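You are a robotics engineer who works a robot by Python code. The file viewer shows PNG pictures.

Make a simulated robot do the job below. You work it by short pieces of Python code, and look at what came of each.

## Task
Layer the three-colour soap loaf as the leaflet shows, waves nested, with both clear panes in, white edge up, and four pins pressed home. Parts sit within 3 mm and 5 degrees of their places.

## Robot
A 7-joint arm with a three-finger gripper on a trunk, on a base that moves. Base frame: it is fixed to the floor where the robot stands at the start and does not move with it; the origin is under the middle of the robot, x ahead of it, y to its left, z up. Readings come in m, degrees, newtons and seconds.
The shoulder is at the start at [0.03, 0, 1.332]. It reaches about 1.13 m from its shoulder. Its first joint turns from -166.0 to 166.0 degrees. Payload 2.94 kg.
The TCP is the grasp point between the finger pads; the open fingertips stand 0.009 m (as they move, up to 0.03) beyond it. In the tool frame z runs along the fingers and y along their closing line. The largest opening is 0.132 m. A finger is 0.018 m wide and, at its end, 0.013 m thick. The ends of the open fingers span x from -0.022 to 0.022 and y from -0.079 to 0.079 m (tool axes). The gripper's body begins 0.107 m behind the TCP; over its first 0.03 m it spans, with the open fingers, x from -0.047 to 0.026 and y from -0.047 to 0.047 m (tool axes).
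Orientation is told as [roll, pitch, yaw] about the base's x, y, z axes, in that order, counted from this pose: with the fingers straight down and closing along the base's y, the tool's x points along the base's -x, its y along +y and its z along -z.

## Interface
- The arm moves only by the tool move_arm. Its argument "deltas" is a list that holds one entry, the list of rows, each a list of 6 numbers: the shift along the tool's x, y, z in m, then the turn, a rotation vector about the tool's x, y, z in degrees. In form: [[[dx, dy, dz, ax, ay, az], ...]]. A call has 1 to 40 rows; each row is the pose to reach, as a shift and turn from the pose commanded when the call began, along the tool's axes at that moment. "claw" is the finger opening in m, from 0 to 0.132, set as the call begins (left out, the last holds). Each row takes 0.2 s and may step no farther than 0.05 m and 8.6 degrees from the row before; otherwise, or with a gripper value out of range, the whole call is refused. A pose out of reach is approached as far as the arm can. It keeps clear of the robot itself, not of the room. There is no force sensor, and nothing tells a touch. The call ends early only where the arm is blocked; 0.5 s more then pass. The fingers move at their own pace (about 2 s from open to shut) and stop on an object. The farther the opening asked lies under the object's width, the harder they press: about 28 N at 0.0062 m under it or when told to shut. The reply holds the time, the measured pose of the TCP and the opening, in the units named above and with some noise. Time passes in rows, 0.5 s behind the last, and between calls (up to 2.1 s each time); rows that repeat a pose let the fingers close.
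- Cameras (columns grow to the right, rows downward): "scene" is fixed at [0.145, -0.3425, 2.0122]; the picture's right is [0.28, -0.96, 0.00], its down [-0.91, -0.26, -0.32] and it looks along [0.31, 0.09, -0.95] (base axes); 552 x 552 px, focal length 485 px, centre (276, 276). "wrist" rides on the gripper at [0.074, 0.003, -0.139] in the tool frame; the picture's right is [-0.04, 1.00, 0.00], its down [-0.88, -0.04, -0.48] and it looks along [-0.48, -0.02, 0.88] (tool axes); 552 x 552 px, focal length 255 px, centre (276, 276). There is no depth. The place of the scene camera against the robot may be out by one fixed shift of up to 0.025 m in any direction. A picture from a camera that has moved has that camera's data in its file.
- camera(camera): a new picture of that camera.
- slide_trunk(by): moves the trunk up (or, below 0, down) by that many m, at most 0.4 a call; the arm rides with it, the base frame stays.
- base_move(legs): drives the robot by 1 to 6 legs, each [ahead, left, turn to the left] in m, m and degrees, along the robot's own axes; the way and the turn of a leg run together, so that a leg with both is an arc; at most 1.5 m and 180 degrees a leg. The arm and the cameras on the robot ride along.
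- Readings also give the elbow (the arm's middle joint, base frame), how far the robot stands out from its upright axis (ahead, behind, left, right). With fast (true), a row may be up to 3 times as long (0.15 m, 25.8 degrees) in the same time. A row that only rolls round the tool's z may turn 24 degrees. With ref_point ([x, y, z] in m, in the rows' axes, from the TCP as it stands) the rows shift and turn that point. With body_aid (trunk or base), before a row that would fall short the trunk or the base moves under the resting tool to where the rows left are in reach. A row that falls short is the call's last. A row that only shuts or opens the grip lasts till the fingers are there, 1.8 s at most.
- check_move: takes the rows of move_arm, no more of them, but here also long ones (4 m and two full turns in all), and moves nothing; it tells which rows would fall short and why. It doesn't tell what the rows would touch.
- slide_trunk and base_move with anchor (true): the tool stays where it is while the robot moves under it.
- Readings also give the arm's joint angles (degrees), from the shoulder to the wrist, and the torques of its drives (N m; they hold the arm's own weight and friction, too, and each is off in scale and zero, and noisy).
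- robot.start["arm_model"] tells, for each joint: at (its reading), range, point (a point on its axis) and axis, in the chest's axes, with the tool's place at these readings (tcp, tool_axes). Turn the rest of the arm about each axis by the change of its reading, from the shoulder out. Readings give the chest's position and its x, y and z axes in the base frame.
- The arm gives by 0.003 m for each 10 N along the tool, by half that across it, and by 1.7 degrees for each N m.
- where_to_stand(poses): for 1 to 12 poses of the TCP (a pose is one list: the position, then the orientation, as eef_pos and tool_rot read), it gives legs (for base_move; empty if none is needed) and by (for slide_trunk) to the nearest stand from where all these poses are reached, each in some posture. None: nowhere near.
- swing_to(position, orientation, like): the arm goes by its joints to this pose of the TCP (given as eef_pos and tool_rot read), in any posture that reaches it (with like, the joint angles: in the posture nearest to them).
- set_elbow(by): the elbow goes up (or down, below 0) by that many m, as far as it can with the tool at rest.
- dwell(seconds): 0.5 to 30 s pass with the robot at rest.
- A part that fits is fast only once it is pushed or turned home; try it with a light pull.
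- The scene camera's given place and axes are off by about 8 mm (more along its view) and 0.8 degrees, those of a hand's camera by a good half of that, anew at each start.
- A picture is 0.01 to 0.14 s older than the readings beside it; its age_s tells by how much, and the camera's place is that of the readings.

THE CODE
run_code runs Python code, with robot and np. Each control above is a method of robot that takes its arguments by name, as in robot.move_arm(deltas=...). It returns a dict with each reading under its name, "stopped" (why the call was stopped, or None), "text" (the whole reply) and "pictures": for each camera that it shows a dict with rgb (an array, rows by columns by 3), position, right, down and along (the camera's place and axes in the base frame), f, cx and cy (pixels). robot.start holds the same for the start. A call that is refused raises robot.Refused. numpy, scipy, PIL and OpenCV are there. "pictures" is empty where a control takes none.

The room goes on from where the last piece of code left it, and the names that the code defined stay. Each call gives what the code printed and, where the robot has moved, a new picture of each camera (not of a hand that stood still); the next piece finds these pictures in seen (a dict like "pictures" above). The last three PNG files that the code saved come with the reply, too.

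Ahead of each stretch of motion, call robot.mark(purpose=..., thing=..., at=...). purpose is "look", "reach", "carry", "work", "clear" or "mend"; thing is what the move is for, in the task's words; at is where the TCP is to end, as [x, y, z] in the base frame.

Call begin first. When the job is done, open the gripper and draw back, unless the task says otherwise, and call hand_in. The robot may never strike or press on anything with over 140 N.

Request:
begin()

```text
The code runs in /workdir/runs/start0.
t: 0.0
eef_pos: [0.2791, -0.4451, 1.1429]
tool_rot: [0.2, 0.1, 0.0]
finger_gap: 0.1319
joint angles: [61.0, 9.5, 28.7, 101.7, 0.0, 40.1, -61.1]
joint torques: [-0.61, -19.1, -24.24, -13.75, 0.0, 0.31, -0.07]
elbow: [0.1303, -0.1815, 1.7028]
trunk travel left (down, up): [-0.395, 0.145]
robot x, y, heading: [-0.0022, 0.0044, -0.0]
stands out: [0.34, 0.27, 0.27, 0.534]
chest position: [0.0034, -0.0035, 1.3298]
chest axes: [[1.0, 0.0, -0.0023], [0.0, 1.0, 0.0023], [0.0023, -0.0023, 1.0]]
at 0 s; pictures: scene, wrist
```

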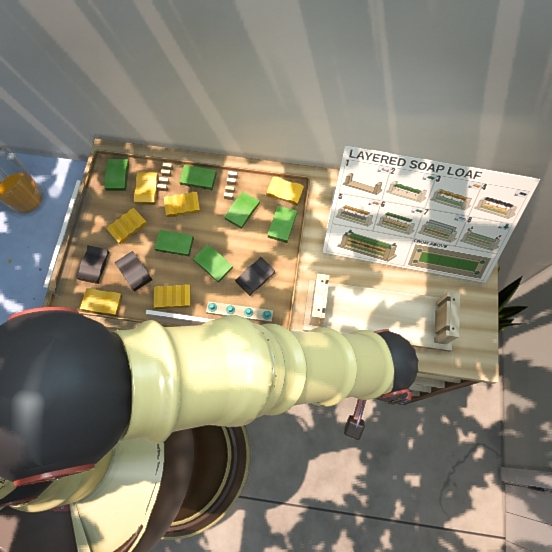

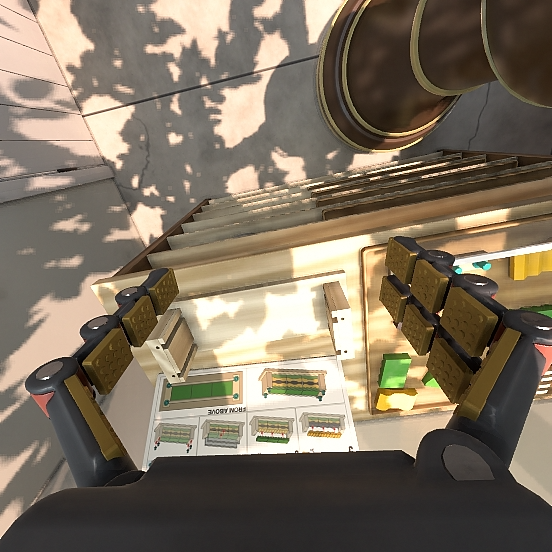

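```python
import numpy as np, cv2, os
from PIL import Image
print(os.getcwd())
S=robot.start
print({k:v for k,v in S.items() if k not in('pictures','text')})
for k,p in S['pictures'].items():
    print(k,{a:b for a,b in p.items() if a!='rgb'})
def crop(p,x0,y0,x1,y1,s,name,interp=cv2.INTER_CUBIC):
    im=p['rgb'] if isinstance(p,dict) else p
    c=im[y0:y1,x0:x1]
    c=cv2.resize(c,None,fx=s,fy=s,interpolation=interp)
    Image.fromarray(c).save(name)
sc=S['pictures']['scene']
crop(sc,315,135,552,295,5,'a.png')
crop(sc,40,130,320,340,4,'b.png')
crop(sc,290,255,510,400,5,'c.png')
```

```text
/workdir/runs/start0
{'stopped': None, 't': 0.0, 'eef_pos': [0.2791, -0.4451, 1.1429], 'tool_rot': [0.2, 0.1, 0.0], 'finger_gap': 0.1319, 'joint angles': [61.0, 9.5, 28.7, 101.7, 0.0, 40.1, -61.1], 'joint torques': [-0.61, -19.1, -24.24, -13.75, 0.0, 0.31, -0.07], 'elbow': [0.1303, -0.1815, 1.7028], 'trunk travel left (down, up)': [-0.395, 0.145], 'robot x, y, heading': [-0.0022, 0.0044, -0.0], 'stands out': [0.34, 0.27, 0.27, 0.534], 'chest position': [0.0034, -0.0035, 1.3298], 'chest axes': [[1.0, 0.0, -0.0023], [0.0, 1.0, 0.0023], [0.0023, -0.0023, 1.0]], 'arm_model': {'at': [61.03, 9.51, 28.65, 101.65, 0.04, 40.09, -61.06], 'range': [[-164.0, 164.0], [-84.0, 118.0], [-26.0, 95.0], [2.0, 147.0], [-164.0, 164.0], [-115.0, 115.0], [-172.0, 172.0]], 'point': [[0.0273, 0.0027, -0.1769], [0.0269, 0.0031, 0.0011], [0.0443, -0.0287, 0.2218], [0.1267, -0.1778, 0.3724], [0.1835, -0.2803, 0.2987], [0.2718, -0.4393, 0.0849], [0.272, -0.4395, 0.0149]], 'axis': [[0.0023, -0.0023, -1.0], [0.8748, 0.4844, 0.0009], [0.8748, 0.4844, 0.0009], [0.8748, 0.4844, 0.0009], [0.3144, -0.5663, -0.7619], [0.8751, 0.4839, 0.0014], [0.0036, -0.0036, -1.0]], 'slides': [False, False, False, False, False, False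, False], 'tcp': [0.2727, -0.4402, -0.1831], 'tool_axes': [[-1.0, 0.0, -0.0036], [0.0, 1.0, -0.0036], [0.0036, -0.0036, -1.0]]}}
scene {'position': array([ 0.145 , -0.3425,  2.0122]), 'right': array([ 0.2773, -0.9608,  0.    ]), 'down': array([-0.9099, -0.2626, -0.3212]), 'along': array([ 0.3086,  0.0891, -0.947 ]), 'f': 484.7, 'cx': 276.0, 'cy': 276.0, 'age_s': 0.034}
wrist {'position': array([ 0.2045, -0.4422,  1.2826]), 'right': array([4.390e-02, 9.991e-01, 4.000e-04]), 'down': array([ 0.8799, -0.0389,  0.4735]), 'along': array([ 0.4731, -0.0204, -0.8808]), 'f': 254.8, 'cx': 276.0, 'cy': 276.0, 'age_s': 0.039}
at 0 s; pictures: a.png, b.png, c.png
```

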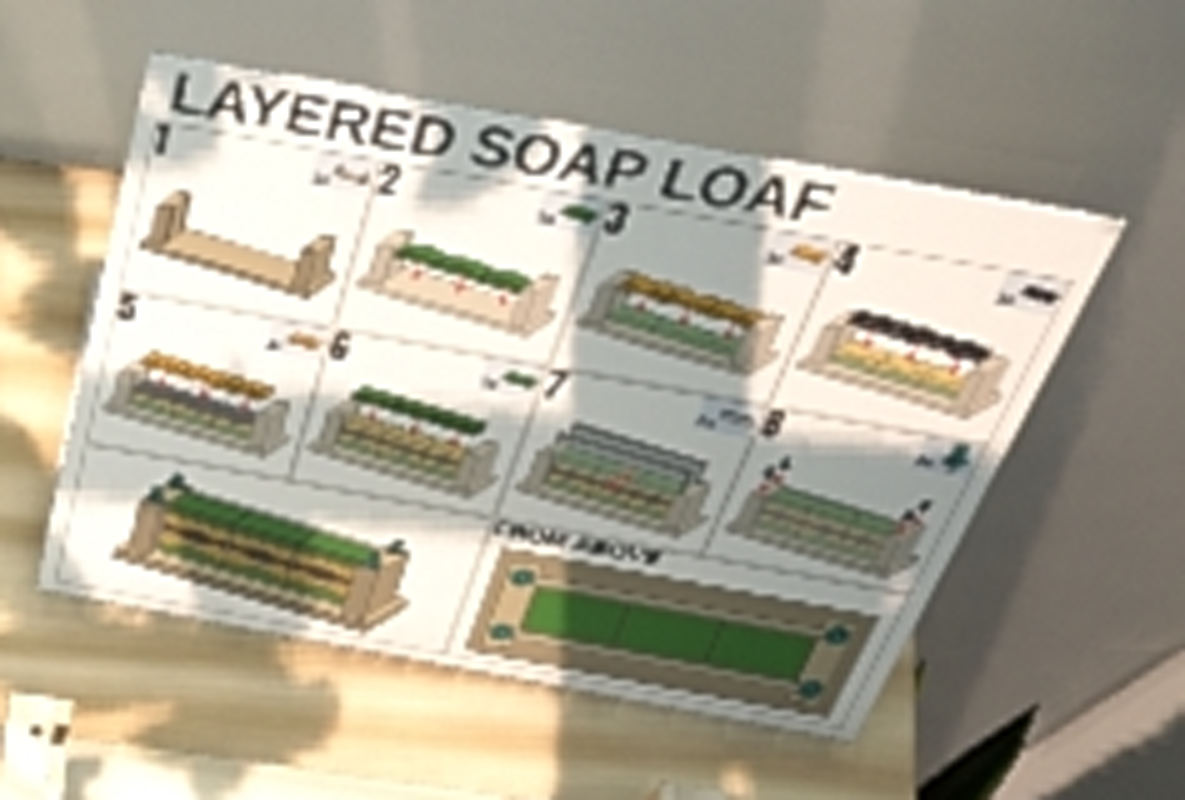

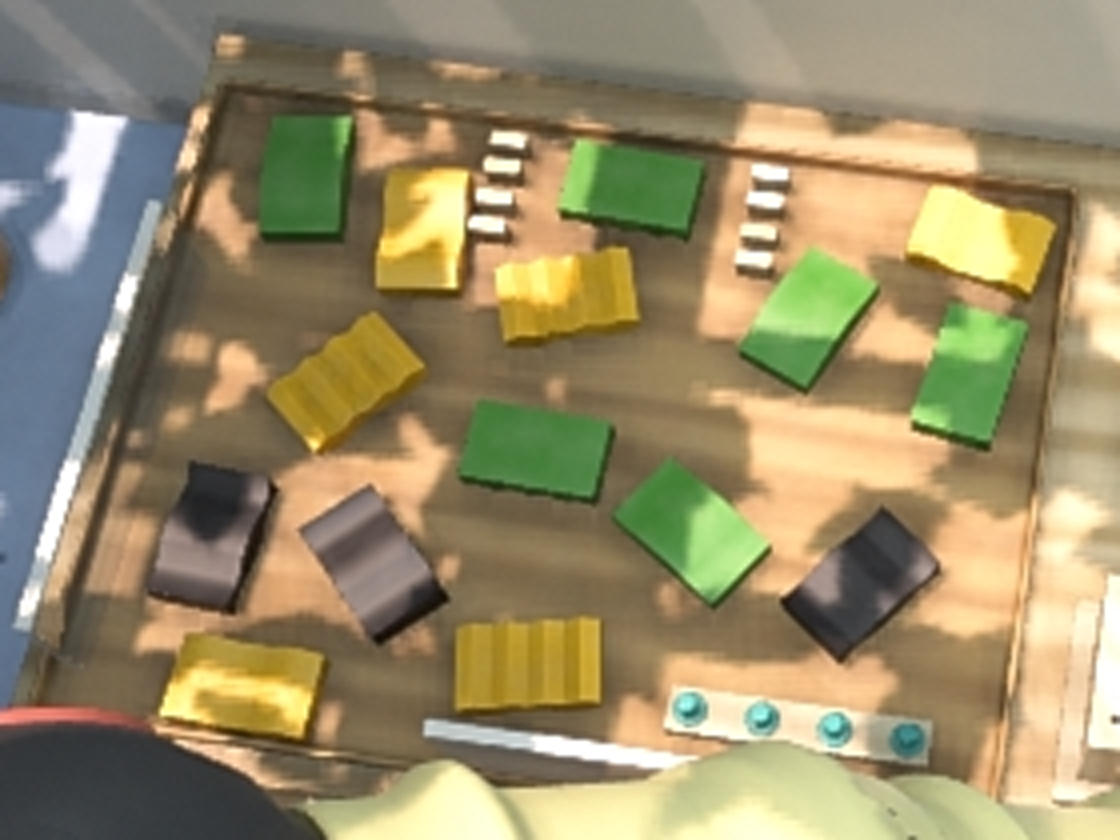

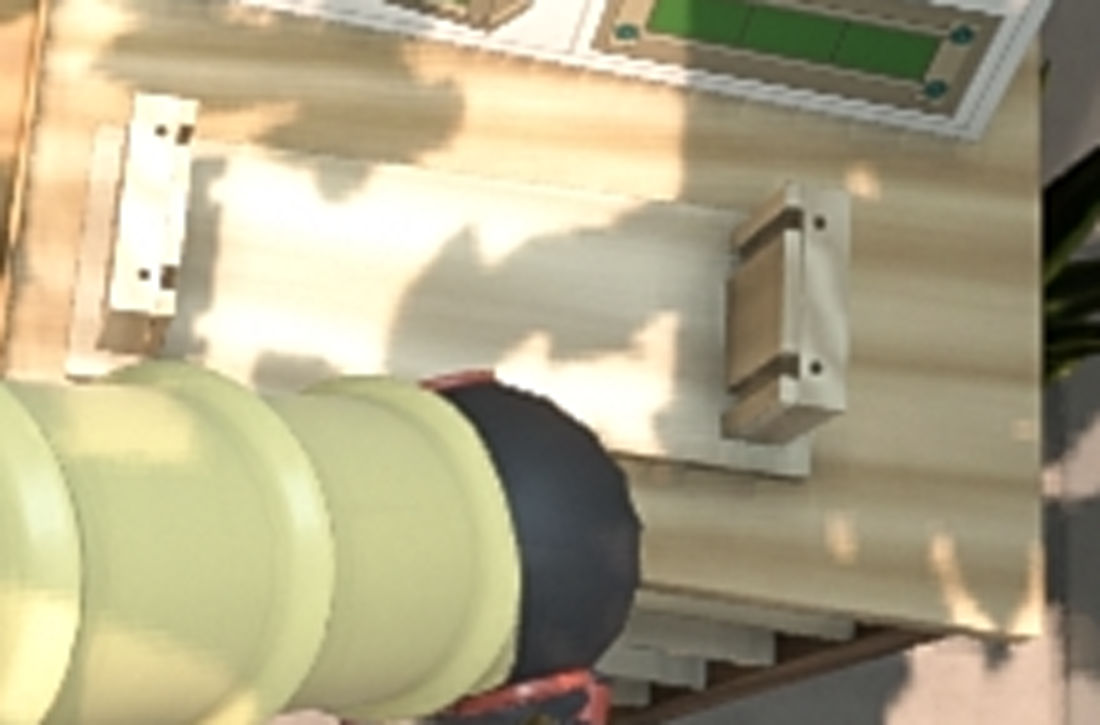

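```python
wr=S['pictures']['wrist']
im=wr['rgb'][::-1,::-1].copy()
crop(im,170,80,430,300,4.5,'a.png')
crop(im,0,120,200,320,5,'b.png')
crop(sc,335,160,450,260,10,'c.png',cv2.INTER_LANCZOS4)
```

```text
at 0 s; pictures: a.png, b.png, c.png
```

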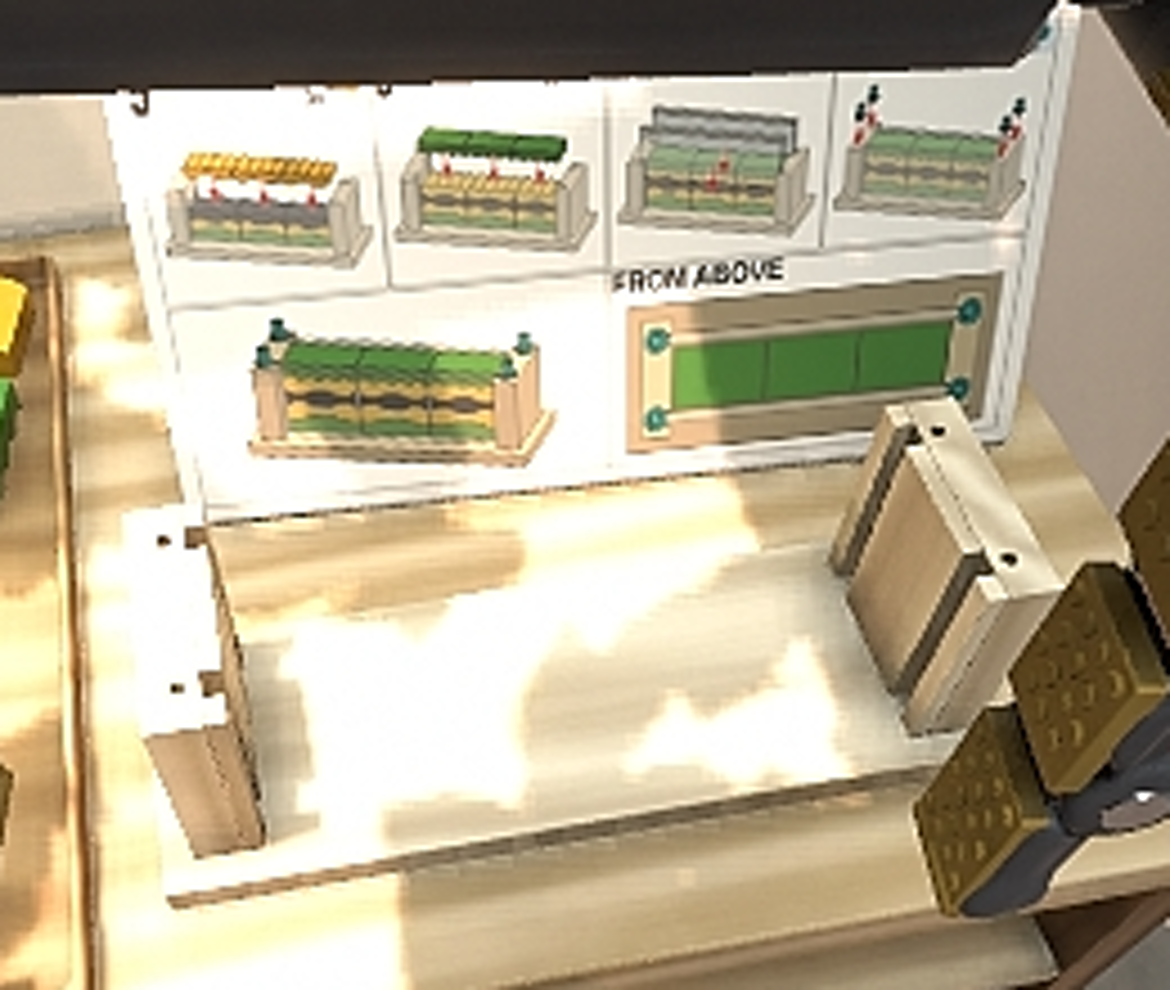

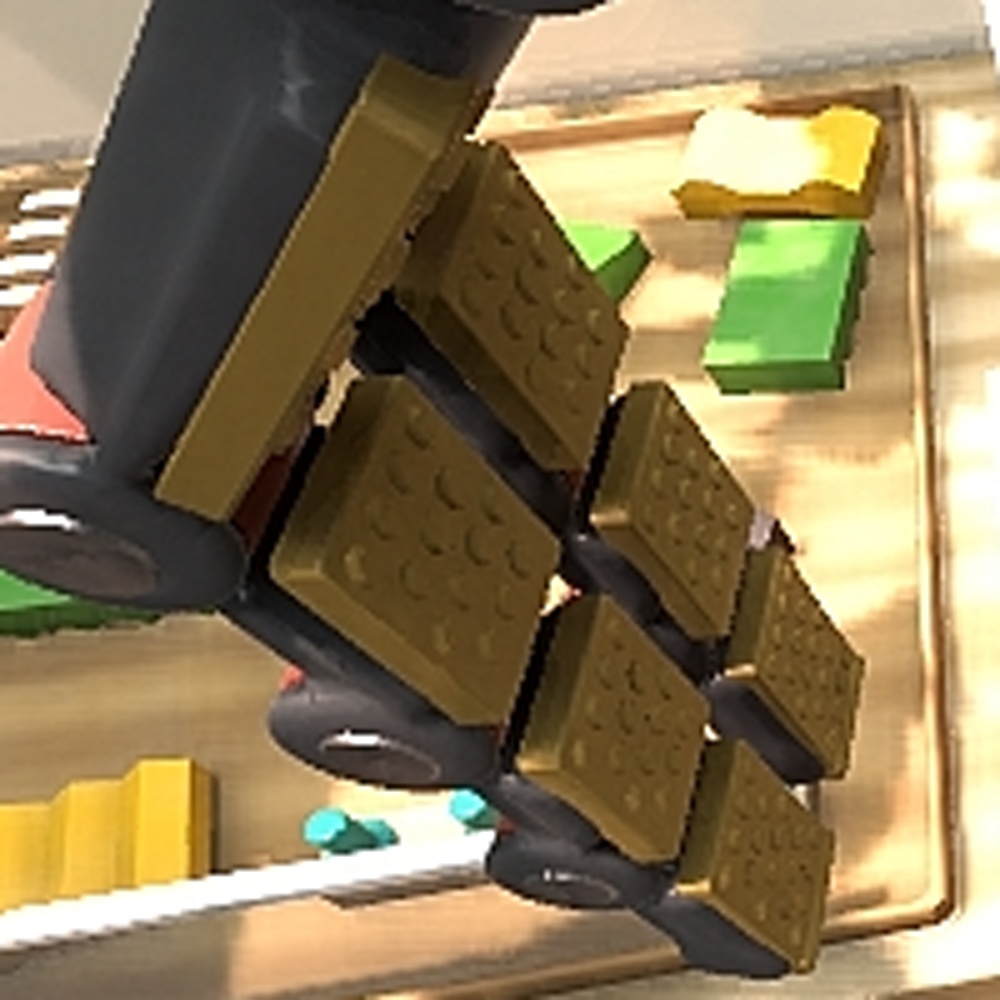

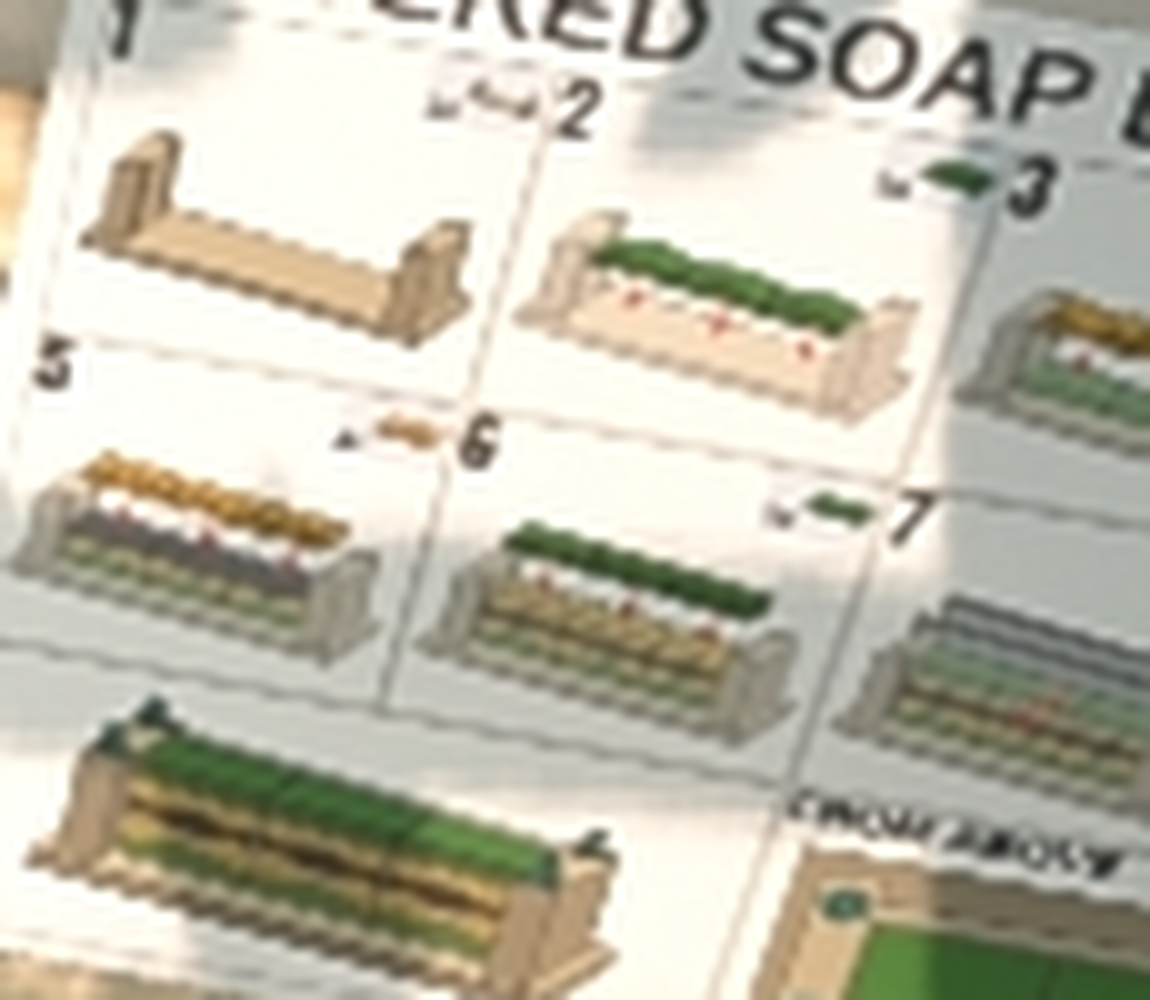

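```python
from scipy.spatial.transform import Rotation as Rot
def ray(p,u,v):
    d=p['along']+p['right']*(u-p['cx'])/p['f']+p['down']*(v-p['cy'])/p['f']
    return np.array(p['position']),d/np.linalg.norm(d)
def onz(p,u,v,z):
    o,d=ray(p,u,v); return o+d*(z-o[2])/d[2]
def proj(p,X):
    X=np.atleast_2d(X)-p['position']
    z=X@p['along']
    return np.c_[p['cx']+p['f']*(X@p['right'])/z,p['cy']+p['f']*(X@p['down'])/z]
def tri(obs):
    A=np.zeros((3,3));b=np.zeros(3)
    for p,u,v in obs:
        o,d=ray(p,u,v);M=np.eye(3)-np.outer(d,d);A+=M;b+=M@o
    X=np.linalg.solve(A,b)
    return X,[np.round(proj(p,X)[0]-(u,v),2) for p,u,v in obs]
np.set_printoptions(precision=4,suppress=True,linewidth=160)
hs=[(322.2,281.2),(318.8,309.8),(453.8,299.4),(453.4,328.8)]
hw=[(206.4,200.2),(209.3,232.9),(378.4,175.8),(394.2,204.2)]
for a,b in zip(hs,hw):
    print(tri([(sc,*a),(wr,552-b[0],552-b[1])]))
# base plate corners
for a,b in [((290+68/5,255+372/5),(170+168/4.5,80+897/4.5)),((40+1072/4,130+188/4),(905/5,120+88/5)),((40+1028/4,130+293/4),(868/5,120+218/5)),((40+988/4,130+448/4),(843/5,120+392/5))]:
    print(tri([(sc,*a),(wr,552-b[0],552-b[1])]))
```

```text
(array([ 0.4928, -0.3486,  0.9967]), [array([ 0.23, -0.06]), array([ 0.33, -0.18])])
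(array([ 0.4273, -0.3583,  0.9999]), [array([ 0.58, -0.18]), array([ 0.84, -0.52])])
(array([ 0.5342, -0.6286,  0.9954]), [array([-2.34, -1.57]), array([-3.72, -0.59])])
(array([ 0.4698, -0.6377,  0.9966]), [array([-2.52, -2.17]), array([-4.57, -1.25])])
(array([ 0.3961, -0.3384,  0.92  ]), [array([ 1.02, -0.54]), array([ 1.28, -1.14])])
(array([ 0.788 , -0.2428,  0.9066]), [array([-0.11,  0.01]), array([-0.09,  0.03])])
(array([ 0.7125, -0.2333,  0.8951]), [array([-0.54,  0.14]), array([-0.53,  0.28])])
(array([ 0.6014, -0.2391,  0.8978]), [array([-0.05,  0.01]), array([-0.03,  0.02])])
at 0 s; pictures: none, as the robot has not moved
```

```python
def ortho(p,z,x0,x1,y0,y1,res=0.001,grid=0.05,name=None):
    # image: up = +x, right = -y
    H=int((x1-x0)/res);W=int((y1-y0)/res)
    xs=x1-(np.arange(H)+.5)*res; ys=y1-(np.arange(W)+.5)*res
    X,Y=np.meshgrid(xs,ys,indexing='ij')
    uv=proj(p,np.c_[X.ravel(),Y.ravel(),np.full(X.size,z)]).reshape(H,W,2).astype(np.float32)-0.5
    o=cv2.remap(p['rgb'],uv[...,0],uv[...,1],cv2.INTER_CUBIC)
    if grid:
        for gx in np.arange(np.ceil(x0/grid),np.floor(x1/grid)+1)*grid:
            r=int((x1-gx)/res); cv2.line(o,(0,r),(12,r),(255,0,0),1); cv2.putText(o,'%.3f'%gx,(14,r+4),0,0.4,(255,0,0),1)
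            for gy in np.arange(np.ceil(y0/grid),np.floor(y1/grid)+1)*grid:
                c=int((y1-gy)/res); cv2.drawMarker(o,(c,r),(255,0,0),cv2.MARKER_CROSS,5,1)
        for gy in np.arange(np.ceil(y0/grid),np.floor(y1/grid)+1)*grid:
            c=int((y1-gy)/res); cv2.putText(o,'%.3f'%gy,(c-18,12),0,0.4,(255,0,0),1)
    if name: Image.fromarray(o).save(name)
    return o
ortho(sc,0.915,0.2,0.85,-0.35,0.4,0.0006,name='a.png');
ortho(sc,0.92,0.3,0.8,-0.8,-0.25,0.0006,name='b.png');
```

```text
at 0 s; pictures: a.png, b.png
```

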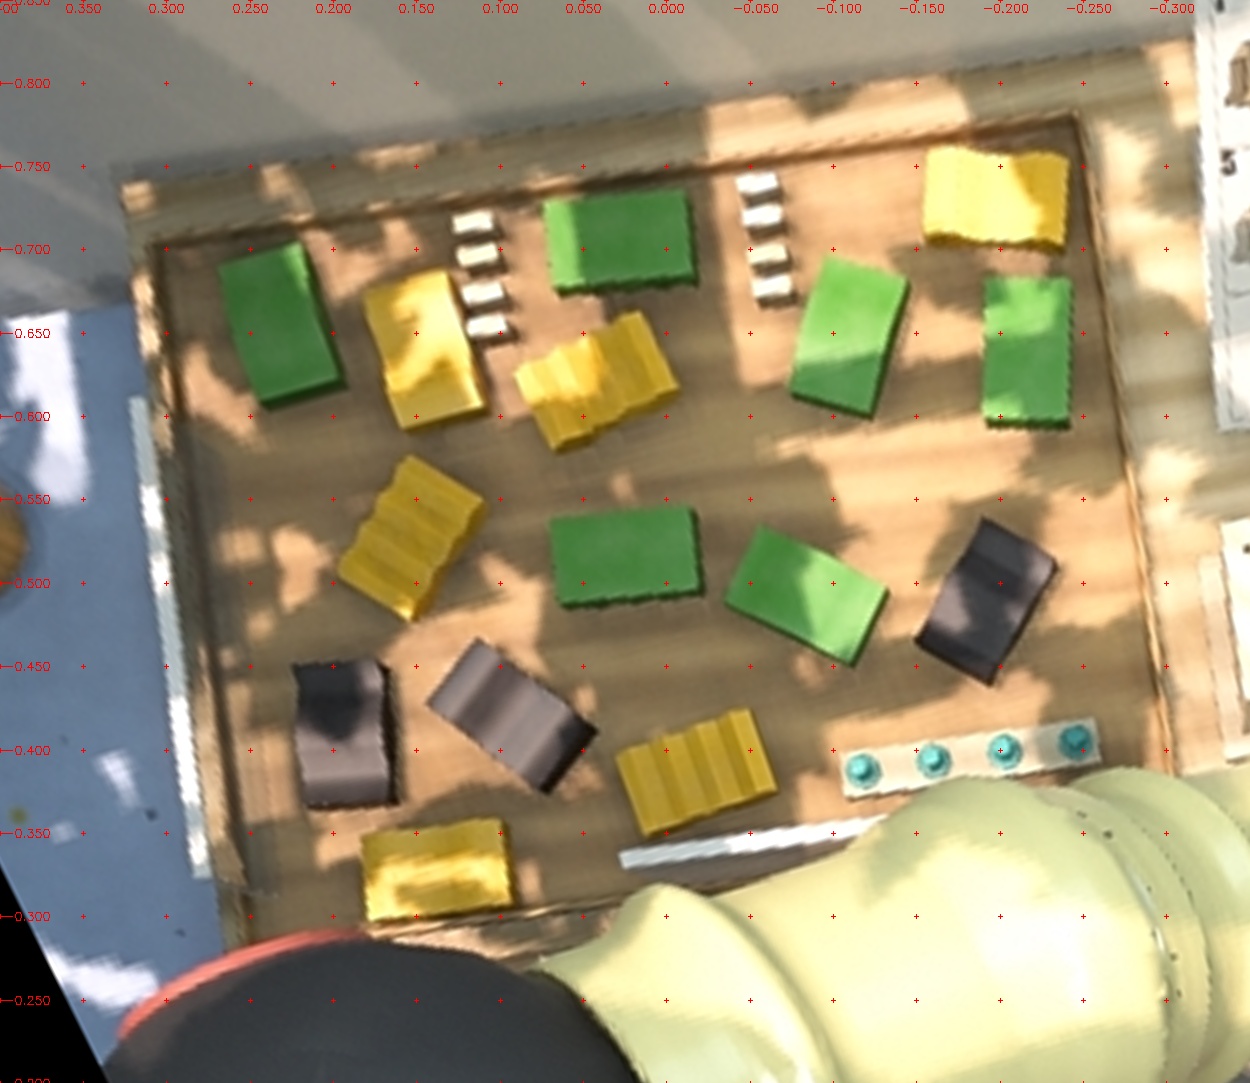

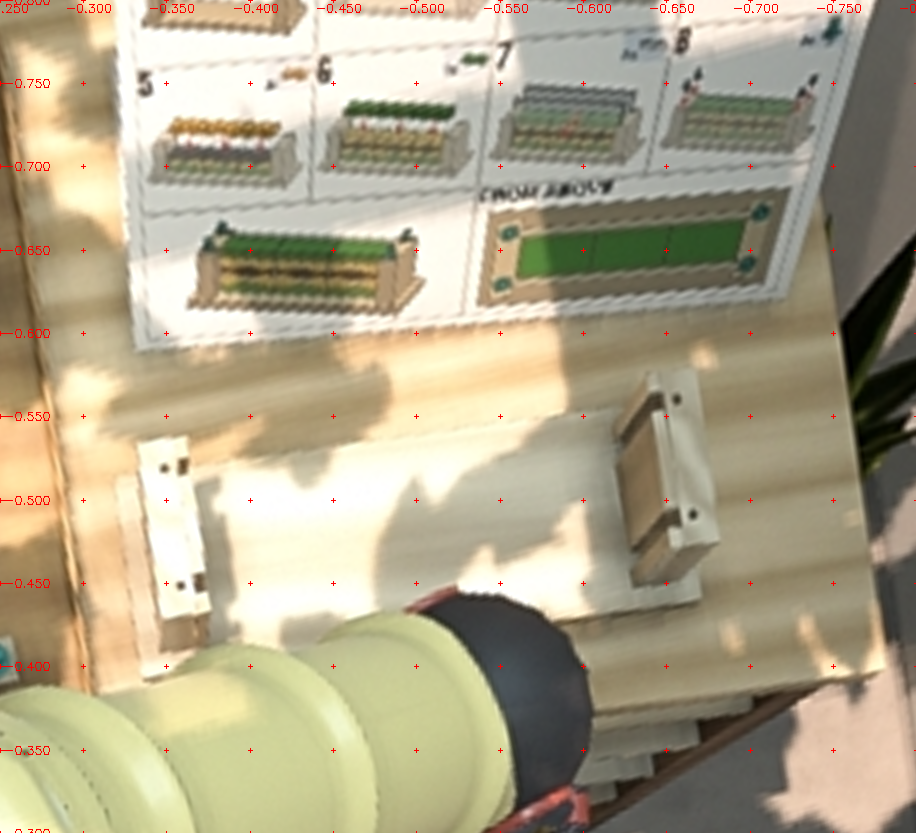

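```python
import time
rs=[robot.camera(camera='wrist') for i in range(6)]
print(rs[0]['text']); print(rs[0].keys())
for r in rs:
    p=r['pictures']['wrist']
    print(r.get('t'),r.get('eef_pos'),r.get('tool_rot'),r.get('finger_gap'),p['position'],p['along'],p['right'],r.get('joint angles'))
ims=np.array([r['pictures']['wrist']['rgb'] for r in rs]).astype(float)
print(ims.std(0).mean())
rs2=[robot.camera(camera='scene') for i in range(8)]
ims2=np.array([r['pictures']['scene']['rgb'] for r in rs2]).astype(float)
print(ims2.std(0).mean(), rs2[0]['pictures']['scene']['position'],rs2[1]['pictures']['scene']['position'])
sc0=dict(sc); sc0['rgb']=ims2.mean(0).round().astype(np.uint8)
wr0=dict(wr); wr0['rgb']=ims.mean(0).round().astype(np.uint8)
crop(sc0,70,150,200,320,7,'a.png',cv2.INTER_LANCZOS4)
crop(sc0,150,150,310,320,7,'b.png',cv2.INTER_LANCZOS4)
crop(wr0['rgb'][::-1,::-1].copy(),200,95,320,190,10,'c.png',cv2.INTER_LANCZOS4)
print([m for m in dir(robot) if not m.startswith('_')])
```

```text
taken
dict_keys(['stopped', 'text', 'taken', 'pictures'])
None None None None [ 0.2045 -0.4422  1.2826] [ 0.4731 -0.0204 -0.8808] [0.0439 0.9991 0.0004] None
None None None None [ 0.2045 -0.4422  1.2826] [ 0.4731 -0.0204 -0.8808] [0.0439 0.9991 0.0004] None
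None None None None [ 0.2045 -0.4422  1.2826] [ 0.4731 -0.0204 -0.8808] [0.0439 0.9991 0.0004] None
None None None None [ 0.2045 -0.4422  1.2826] [ 0.4731 -0.0204 -0.8808] [0.0439 0.9991 0.0004] None
None None None None [ 0.2045 -0.4422  1.2826] [ 0.4731 -0.0204 -0.8808] [0.0439 0.9991 0.0004] None
None None None None [ 0.2045 -0.4422  1.2826] [ 0.4731 -0.0204 -0.8808] [0.0439 0.9991 0.0004] None
5.446421364460543
0.6897698006633226 [ 0.145  -0.3425  2.0122] [ 0.145  -0.3425  2.0122]
['Refused', 'start']
at 0 s; pictures: a.png, b.png, c.png
```

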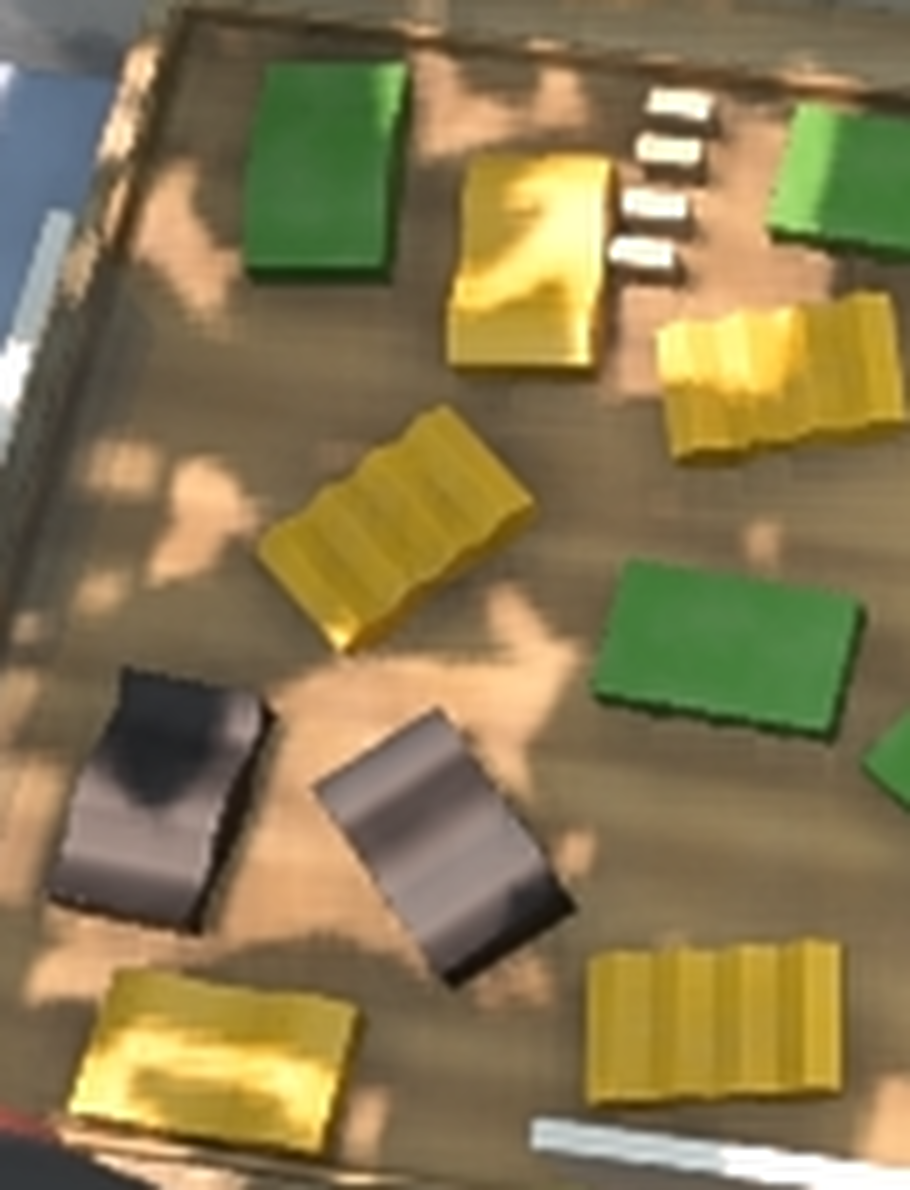

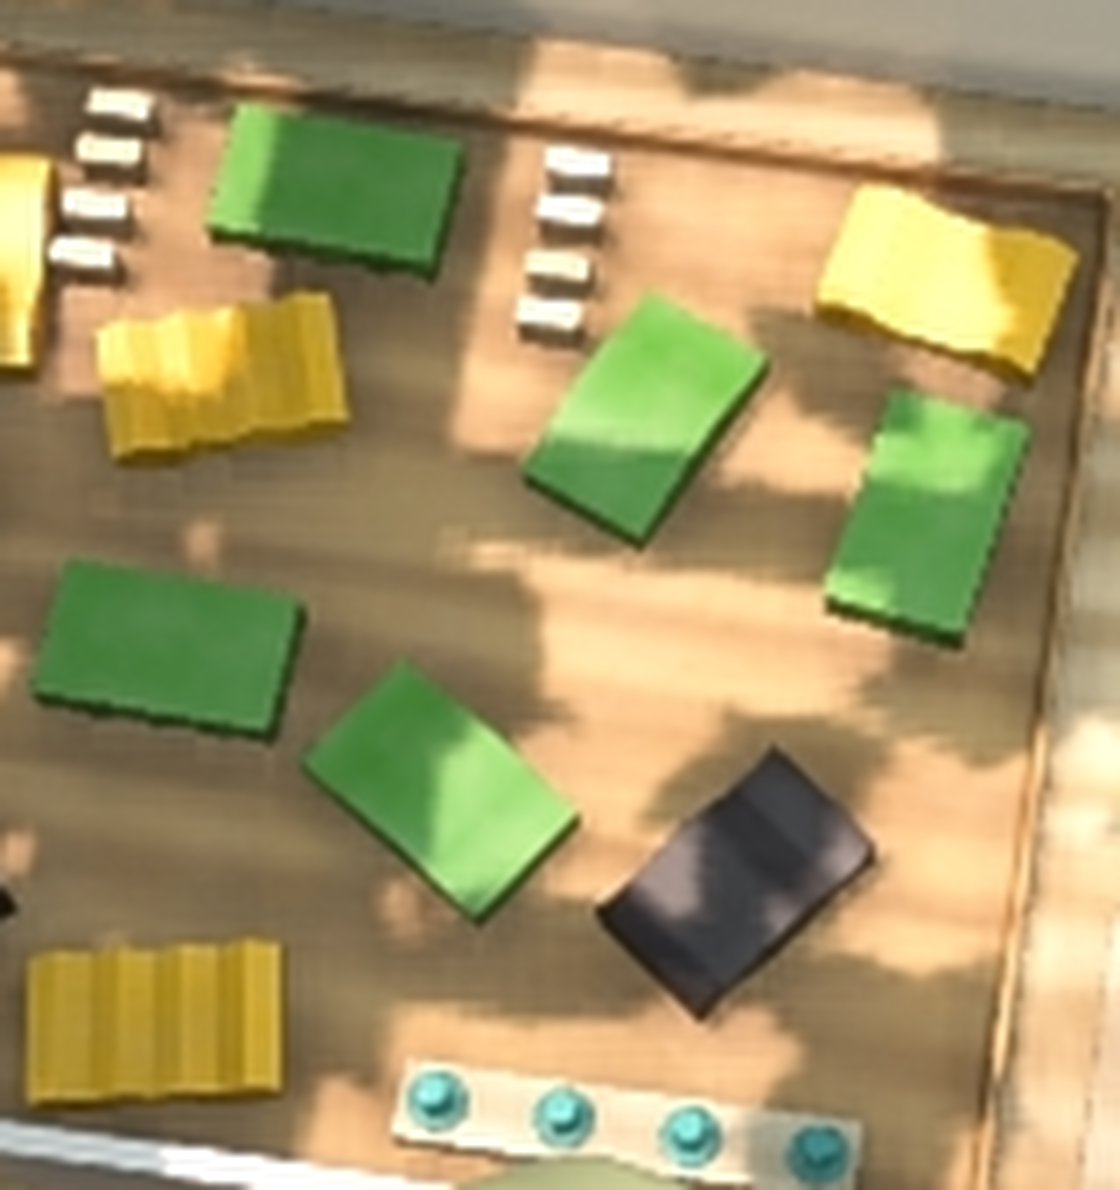

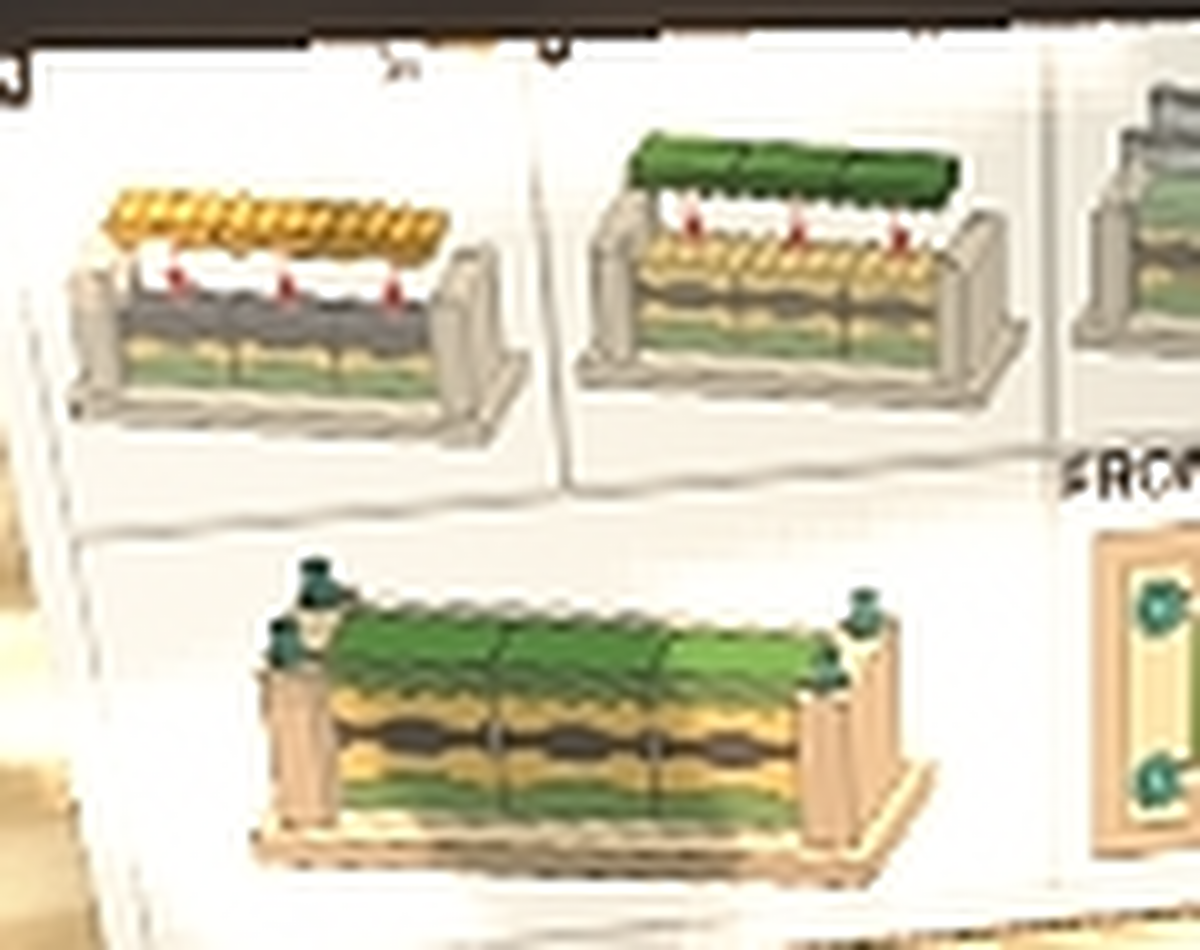

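```python
R0=np.diag([-1.,1.,-1.])
def Rof(rpy): return Rot.from_euler('xyz',rpy,degrees=True).as_matrix()@R0
def rpyof(R): return Rot.from_matrix(R@R0.T).as_euler('xyz',degrees=True)
Rs=Rof(S['tool_rot']); ps=np.array(S['eef_pos'])
camT=dict(wr0)
camT['position']=Rs.T@(wr['position']-ps)
for k in('right','down','along'): camT[k]=Rs.T@wr[k]
print({k:v for k,v in camT.items() if k!='rgb'})
def plane_view(p,O,U,V,u0,u1,v0,v1,res,grid=0.01,name=None,rgb=None,lab=1000):
    W=int((u1-u0)/res);H=int((v1-v0)/res)
    us=u0+(np.arange(W)+.5)*res; vs=v0+(np.arange(H)+.5)*res
    Vv,Uu=np.meshgrid(vs,us,indexing='ij')
    P=np.array(O)+Uu.ravel()[:,None]*np.array(U)+Vv.ravel()[:,None]*np.array(V)
    uv=proj(p,P).reshape(H,W,2).astype(np.float32)-0.5
    o=cv2.remap(p['rgb'] if rgb is None else rgb,uv[...,0],uv[...,1],cv2.INTER_CUBIC)
    if grid:
        for gv in np.arange(np.ceil(v0/grid),np.floor(v1/grid)+1)*grid:
            r=int((gv-v0)/res); cv2.putText(o,'%d'%round(gv*lab),(2,r+4),0,0.4,(255,0,0),1)
            for gu in np.arange(np.ceil(u0/grid),np.floor(u1/grid)+1)*grid:
                c=int((gu-u0)/res); cv2.drawMarker(o,(c,r),(255,0,0),cv2.MARKER_CROSS,5,1)
        for gu in np.arange(np.ceil(u0/grid),np.floor(u1/grid)+1)*grid:
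            c=int((gu-u0)/res); cv2.putText(o,'%d'%round(gu*lab),(c-10,12),0,0.4,(255,0,0),1)
    if name: Image.fromarray(o).save(name)
    return o
a=plane_view(camT,[0.009,0,0],[0,1,0],[0,0,1],-0.1,0,-0.12,0.04,0.0002)
b=plane_view(camT,[0.022,0,0],[0,1,0],[0,0,1],0,0.1,-0.12,0.04,0.0002)
Image.fromarray(np.hstack([a,b])).save('a.png')
```

```text
{'position': array([ 0.0748,  0.0034, -0.1396]), 'right': array([-0.0439,  0.9991,  0.003 ]), 'down': array([-0.8791, -0.0372, -0.4752]), 'along': array([-0.4746, -0.0235,  0.8799]), 'f': 254.8, 'cx': 276.0, 'cy': 276.0, 'age_s': 0.039}
at 0 s; pictures: a.png
```

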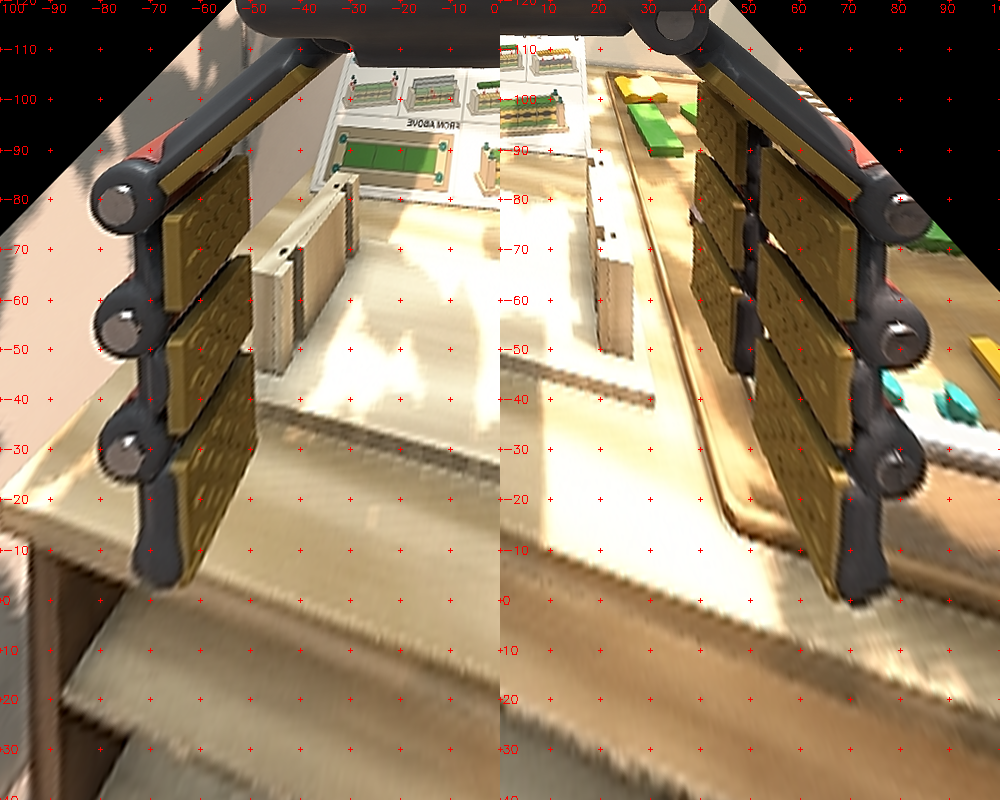

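```python
import pickle
from scipy.spatial.transform import Slerp
print('wall foot',onz(sc,60,160,0),onz(sc,10,152,0))
class St: pass
st=St(); st.p=ps.copy(); st.R=Rs.copy(); st.log=[]; st.views=[]; st.last=S; st.claw=0.132
def Ry(yaw,roll=0,pitch=0): return Rof([roll,pitch,yaw])
def plan(wps,vmax=0.04,wmax=7.5,acc=0.014,vend=None):
    """wps: list of (pos,R,blend[,vlimit on the leg that ends here]); smooth rows of absolute poses"""
    P=[st.p]+[np.array(w[0],float) for w in wps]; Rr=[st.R]+[w[1] for w in wps]
    B=[0]+[w[2] if len(w)>2 else 0 for w in wps]; V=[w[3] if len(w)>3 else vmax for w in wps]
    k=vmax/np.radians(wmax)
    # 6d coordinates: position and accumulated rotation vector (base axes)
    Q=[np.r_[P[0],0,0,0]]
    for i in range(1,len(P)):
        rv=Rot.from_matrix(Rr[i]@Rr[i-1].T).as_rotvec()
        Q.append(np.r_[P[i],Q[-1][3:]+rv*k])
    Q=np.array(Q); L=np.linalg.norm(np.diff(Q,axis=0),axis=1)+1e-9
    def pose(i,t):
        rv=(Q[i+1,3:]-Q[i,3:])/k
        return P[i]+(P[i+1]-P[i])*t, Rot.from_rotvec(rv*t).as_matrix()@Rr[i]
    def mix(a,b,t):
        rv=Rot.from_matrix(b[1]@a[1].T).as_rotvec()
        return a[0]+(b[0]-a[0])*t, Rot.from_rotvec(rv*t).as_matrix()@a[1]
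    n=len(L); dense=[]; vl=[]
    def bl(j,i):  # blend fraction of corner j on leg i
        if j==0 or j==n: return 0
        lim=1.0 if (i==0 and j==1 and n>1) or (i==n-1 and j==n-1) else 0.5
        return min(B[j]/L[i],lim*0.999)
    for i in range(n):
        t0=bl(i,i); t1=1-bl(i+1,i)
        for t in np.linspace(t0,t1,max(2,int((t1-t0)*L[i]/0.001))): dense.append(pose(i,t)); vl.append(V[i])
        if i<n-1 and B[i+1]>0:
            a=pose(i,t1); c=pose(i,1); b=pose(i+1,bl(i+1,i+1))
            for t in np.linspace(0,1,80)[1:-1]:
                dense.append(mix(mix(a,c,t),mix(c,b,t),t)); vl.append(V[i]*(1-t)+V[i+1]*t)
    DP=np.array([d[0] for d in dense]); DR=Rot.from_matrix(np.array([d[1] for d in dense]))
    ds=np.maximum(np.linalg.norm(np.diff(DP,axis=0),axis=1),(DR[1:]*DR[:-1].inv()).magnitude()*k)+1e-9
    v=np.array(vl,float); v[0]=min(v[0],0.002); v[-1]=min(v[-1],0.001)
    for i in range(1,len(v)): v[i]=min(v[i],np.sqrt(v[i-1]**2+2*acc*ds[i-1]))
    for i in range(len(v)-2,-1,-1): v[i]=min(v[i],np.sqrt(v[i+1]**2+2*acc*ds[i]))
    T=np.r_[0,np.cumsum(ds*2/(v[1:]+v[:-1]))]
    N=max(1,int(np.ceil(T[-1]))); ts=np.linspace(0,T[-1],N+1)[1:]
    out=[]
    for t in ts:
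        f=np.interp(t,T,np.arange(len(T))); i=min(int(f),len(T)-2)
        out.append(mix(dense[i],dense[i+1],f-i))
    out[-1]=(P[-1],Rr[-1])
    return out
def torows(poses):
    return [[round(float(x),6) for x in np.r_[st.R.T@(p-st.p),np.degrees(Rot.from_matrix(st.R.T@R).as_rotvec())]] for p,R in poses]
def report(r):
    e=np.array(r['eef_pos'])-st.p; er=np.degrees(Rot.from_matrix(Rof(r['tool_rot'])@st.R.T).as_rotvec())
    print('t',r['t'],'pos',r['eef_pos'],'rot',r['tool_rot'],'gap',r['finger_gap'],'err mm',np.round(e*1000,1),'deg',np.round(er,2),'stopped',r['stopped'])
def run(poses,claw=None,**kw):
    assert len(poses)<=40,len(poses)
    a=dict(deltas=[torows(poses)],**kw)
    if claw is not None: a['claw']=float(claw); st.claw=claw
    r=robot.move_arm(**a)
    st.p,st.R=np.array(poses[-1][0]),poses[-1][1]; st.last=r
    st.log.append(dict(p=st.p.copy(),R=st.R.copy(),r={k:v for k,v in r.items() if k!='pictures'}))
    report(r)
    if r['stopped']: print(r['text'])
    return r
def go(wps,claw=None,**kw): return run(plan(wps,**kw),claw)
def shot(cam='wrist',n=6,tag=''):
    rs=[robot.camera(camera=cam)['pictures'][cam] for i in range(n)]
    p=dict(rs[0]); p['rgb']=np.mean([r['rgb'] for r in rs],0).round().astype(np.uint8)
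    p.update(cam=cam,tag=tag,cp=st.p.copy(),cR=st.R.copy(),r={k:v for k,v in st.last.items() if k!='pictures'},idx=len(st.views))
    st.views.append(p); pickle.dump(p,open('view%03d.pkl'%p['idx'],'wb'))
    return p
w0=shot('wrist',8,'start'); s0=shot('scene',4,'start')
test=[((0.40,-0.17,1.11),6),((0.5,0.08,1.09),12),((0.655,0.232,0.93),17.5),((0.5,-0.1,1.08),-40),((0.49,-0.58,0.94),-81.6),((0.33,0.14,1.05),-84),((0.33,0.14,0.93),-84)]
r=robot.check_move(deltas=[torows([(np.array(p),Ry(y)) for p,y in test])]); print(r['text'])
pl=plan([((0.40,-0.17,1.11),Ry(6))]); print(len(pl)); print(np.array(torows(pl)))
```

```text
wall foot [1.0765 0.999  0.    ] [1.0505 1.2479 0.    ]
every row is in reach
11
[[-0.0032  0.0072  0.0009  0.0053 -0.0023 -0.1565]
 [-0.0111  0.0253  0.0031  0.0189 -0.0082 -0.552 ]
 [-0.0239  0.0544  0.0067  0.0405 -0.0177 -1.186 ]
 [-0.0388  0.0881  0.0108  0.0657 -0.0287 -1.9226]
 [-0.0536  0.1219  0.0149  0.0909 -0.0396 -2.6591]
 [-0.0685  0.1556  0.019   0.116  -0.0506 -3.3957]
 [-0.0833  0.1894  0.0232  0.1412 -0.0616 -4.1322]
 [-0.0981  0.2231  0.0273  0.1664 -0.0726 -4.8687]
 [-0.1106  0.2514  0.0308  0.1874 -0.0818 -5.485 ]
 [-0.1182  0.2687  0.0329  0.2003 -0.0874 -5.8621]
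 [-0.121   0.275   0.0336  0.2051 -0.0894 -6.0002]]
at 0 s; pictures: scene, wrist
```

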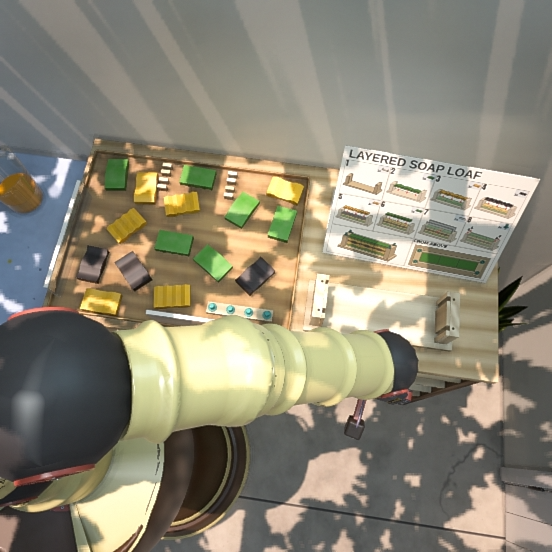

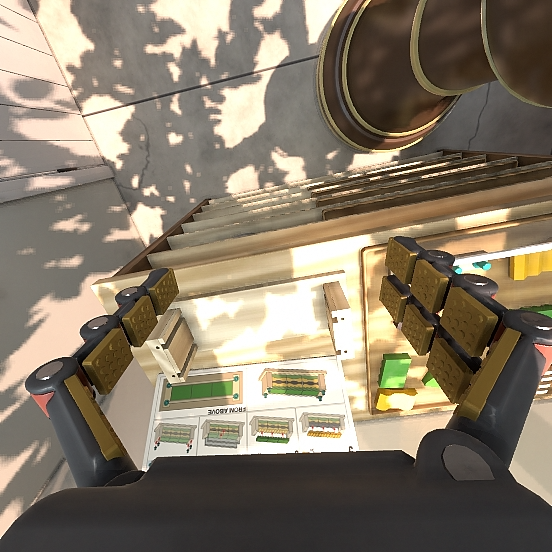

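```python
robot.mark(purpose='reach',thing='green bottom-layer soap block',at=[0.655,0.232,0.935])
go([((0.42,-0.17,1.08),Ry(6))])
w1=shot('wrist',8,'way1'); s1=shot('scene',3,'way1')
print(st.last['text'])
def up(p): return p['rgb'][::-1,::-1].copy()
crop(up(w1),0,90,552,500,2.3,'a.png')
```

```text
t 3.3 pos [0.4156, -0.1695, 1.0802] rot [0.1, 0.3, 6.0] gap 0.1319 err mm [-4.4  0.5  0.2] deg [ 0.07  0.31 -0.  ] stopped None
t: 3.3
eef_pos: [0.4156, -0.1695, 1.0802]
tool_rot: [0.1, 0.3, 6.0]
finger_gap: 0.1319
joint angles: [23.8, 3.9, 35.9, 112.8, 0.0, 27.2, -29.8]
joint torques: [-0.87, -15.84, -21.29, -11.02, 0.03, 0.24, -0.07]
elbow: [0.2055, -0.0781, 1.7033]
joints allow a turn about the tool's z of: [200.0, -140.0]
trunk travel left (down, up): [-0.395, 0.145]
robot x, y, heading: [-0.0022, 0.0044, -0.0]
stands out: [0.48, 0.27, 0.273, 0.27]
chest position: [0.0033, 0.0002, 1.3306]
chest axes: [[1.0, 0.0, -0.0033], [0.0, 1.0, 0.0003], [0.0033, -0.0003, 1.0]]
at 3 s; pictures: scene, wrist, a.png
```

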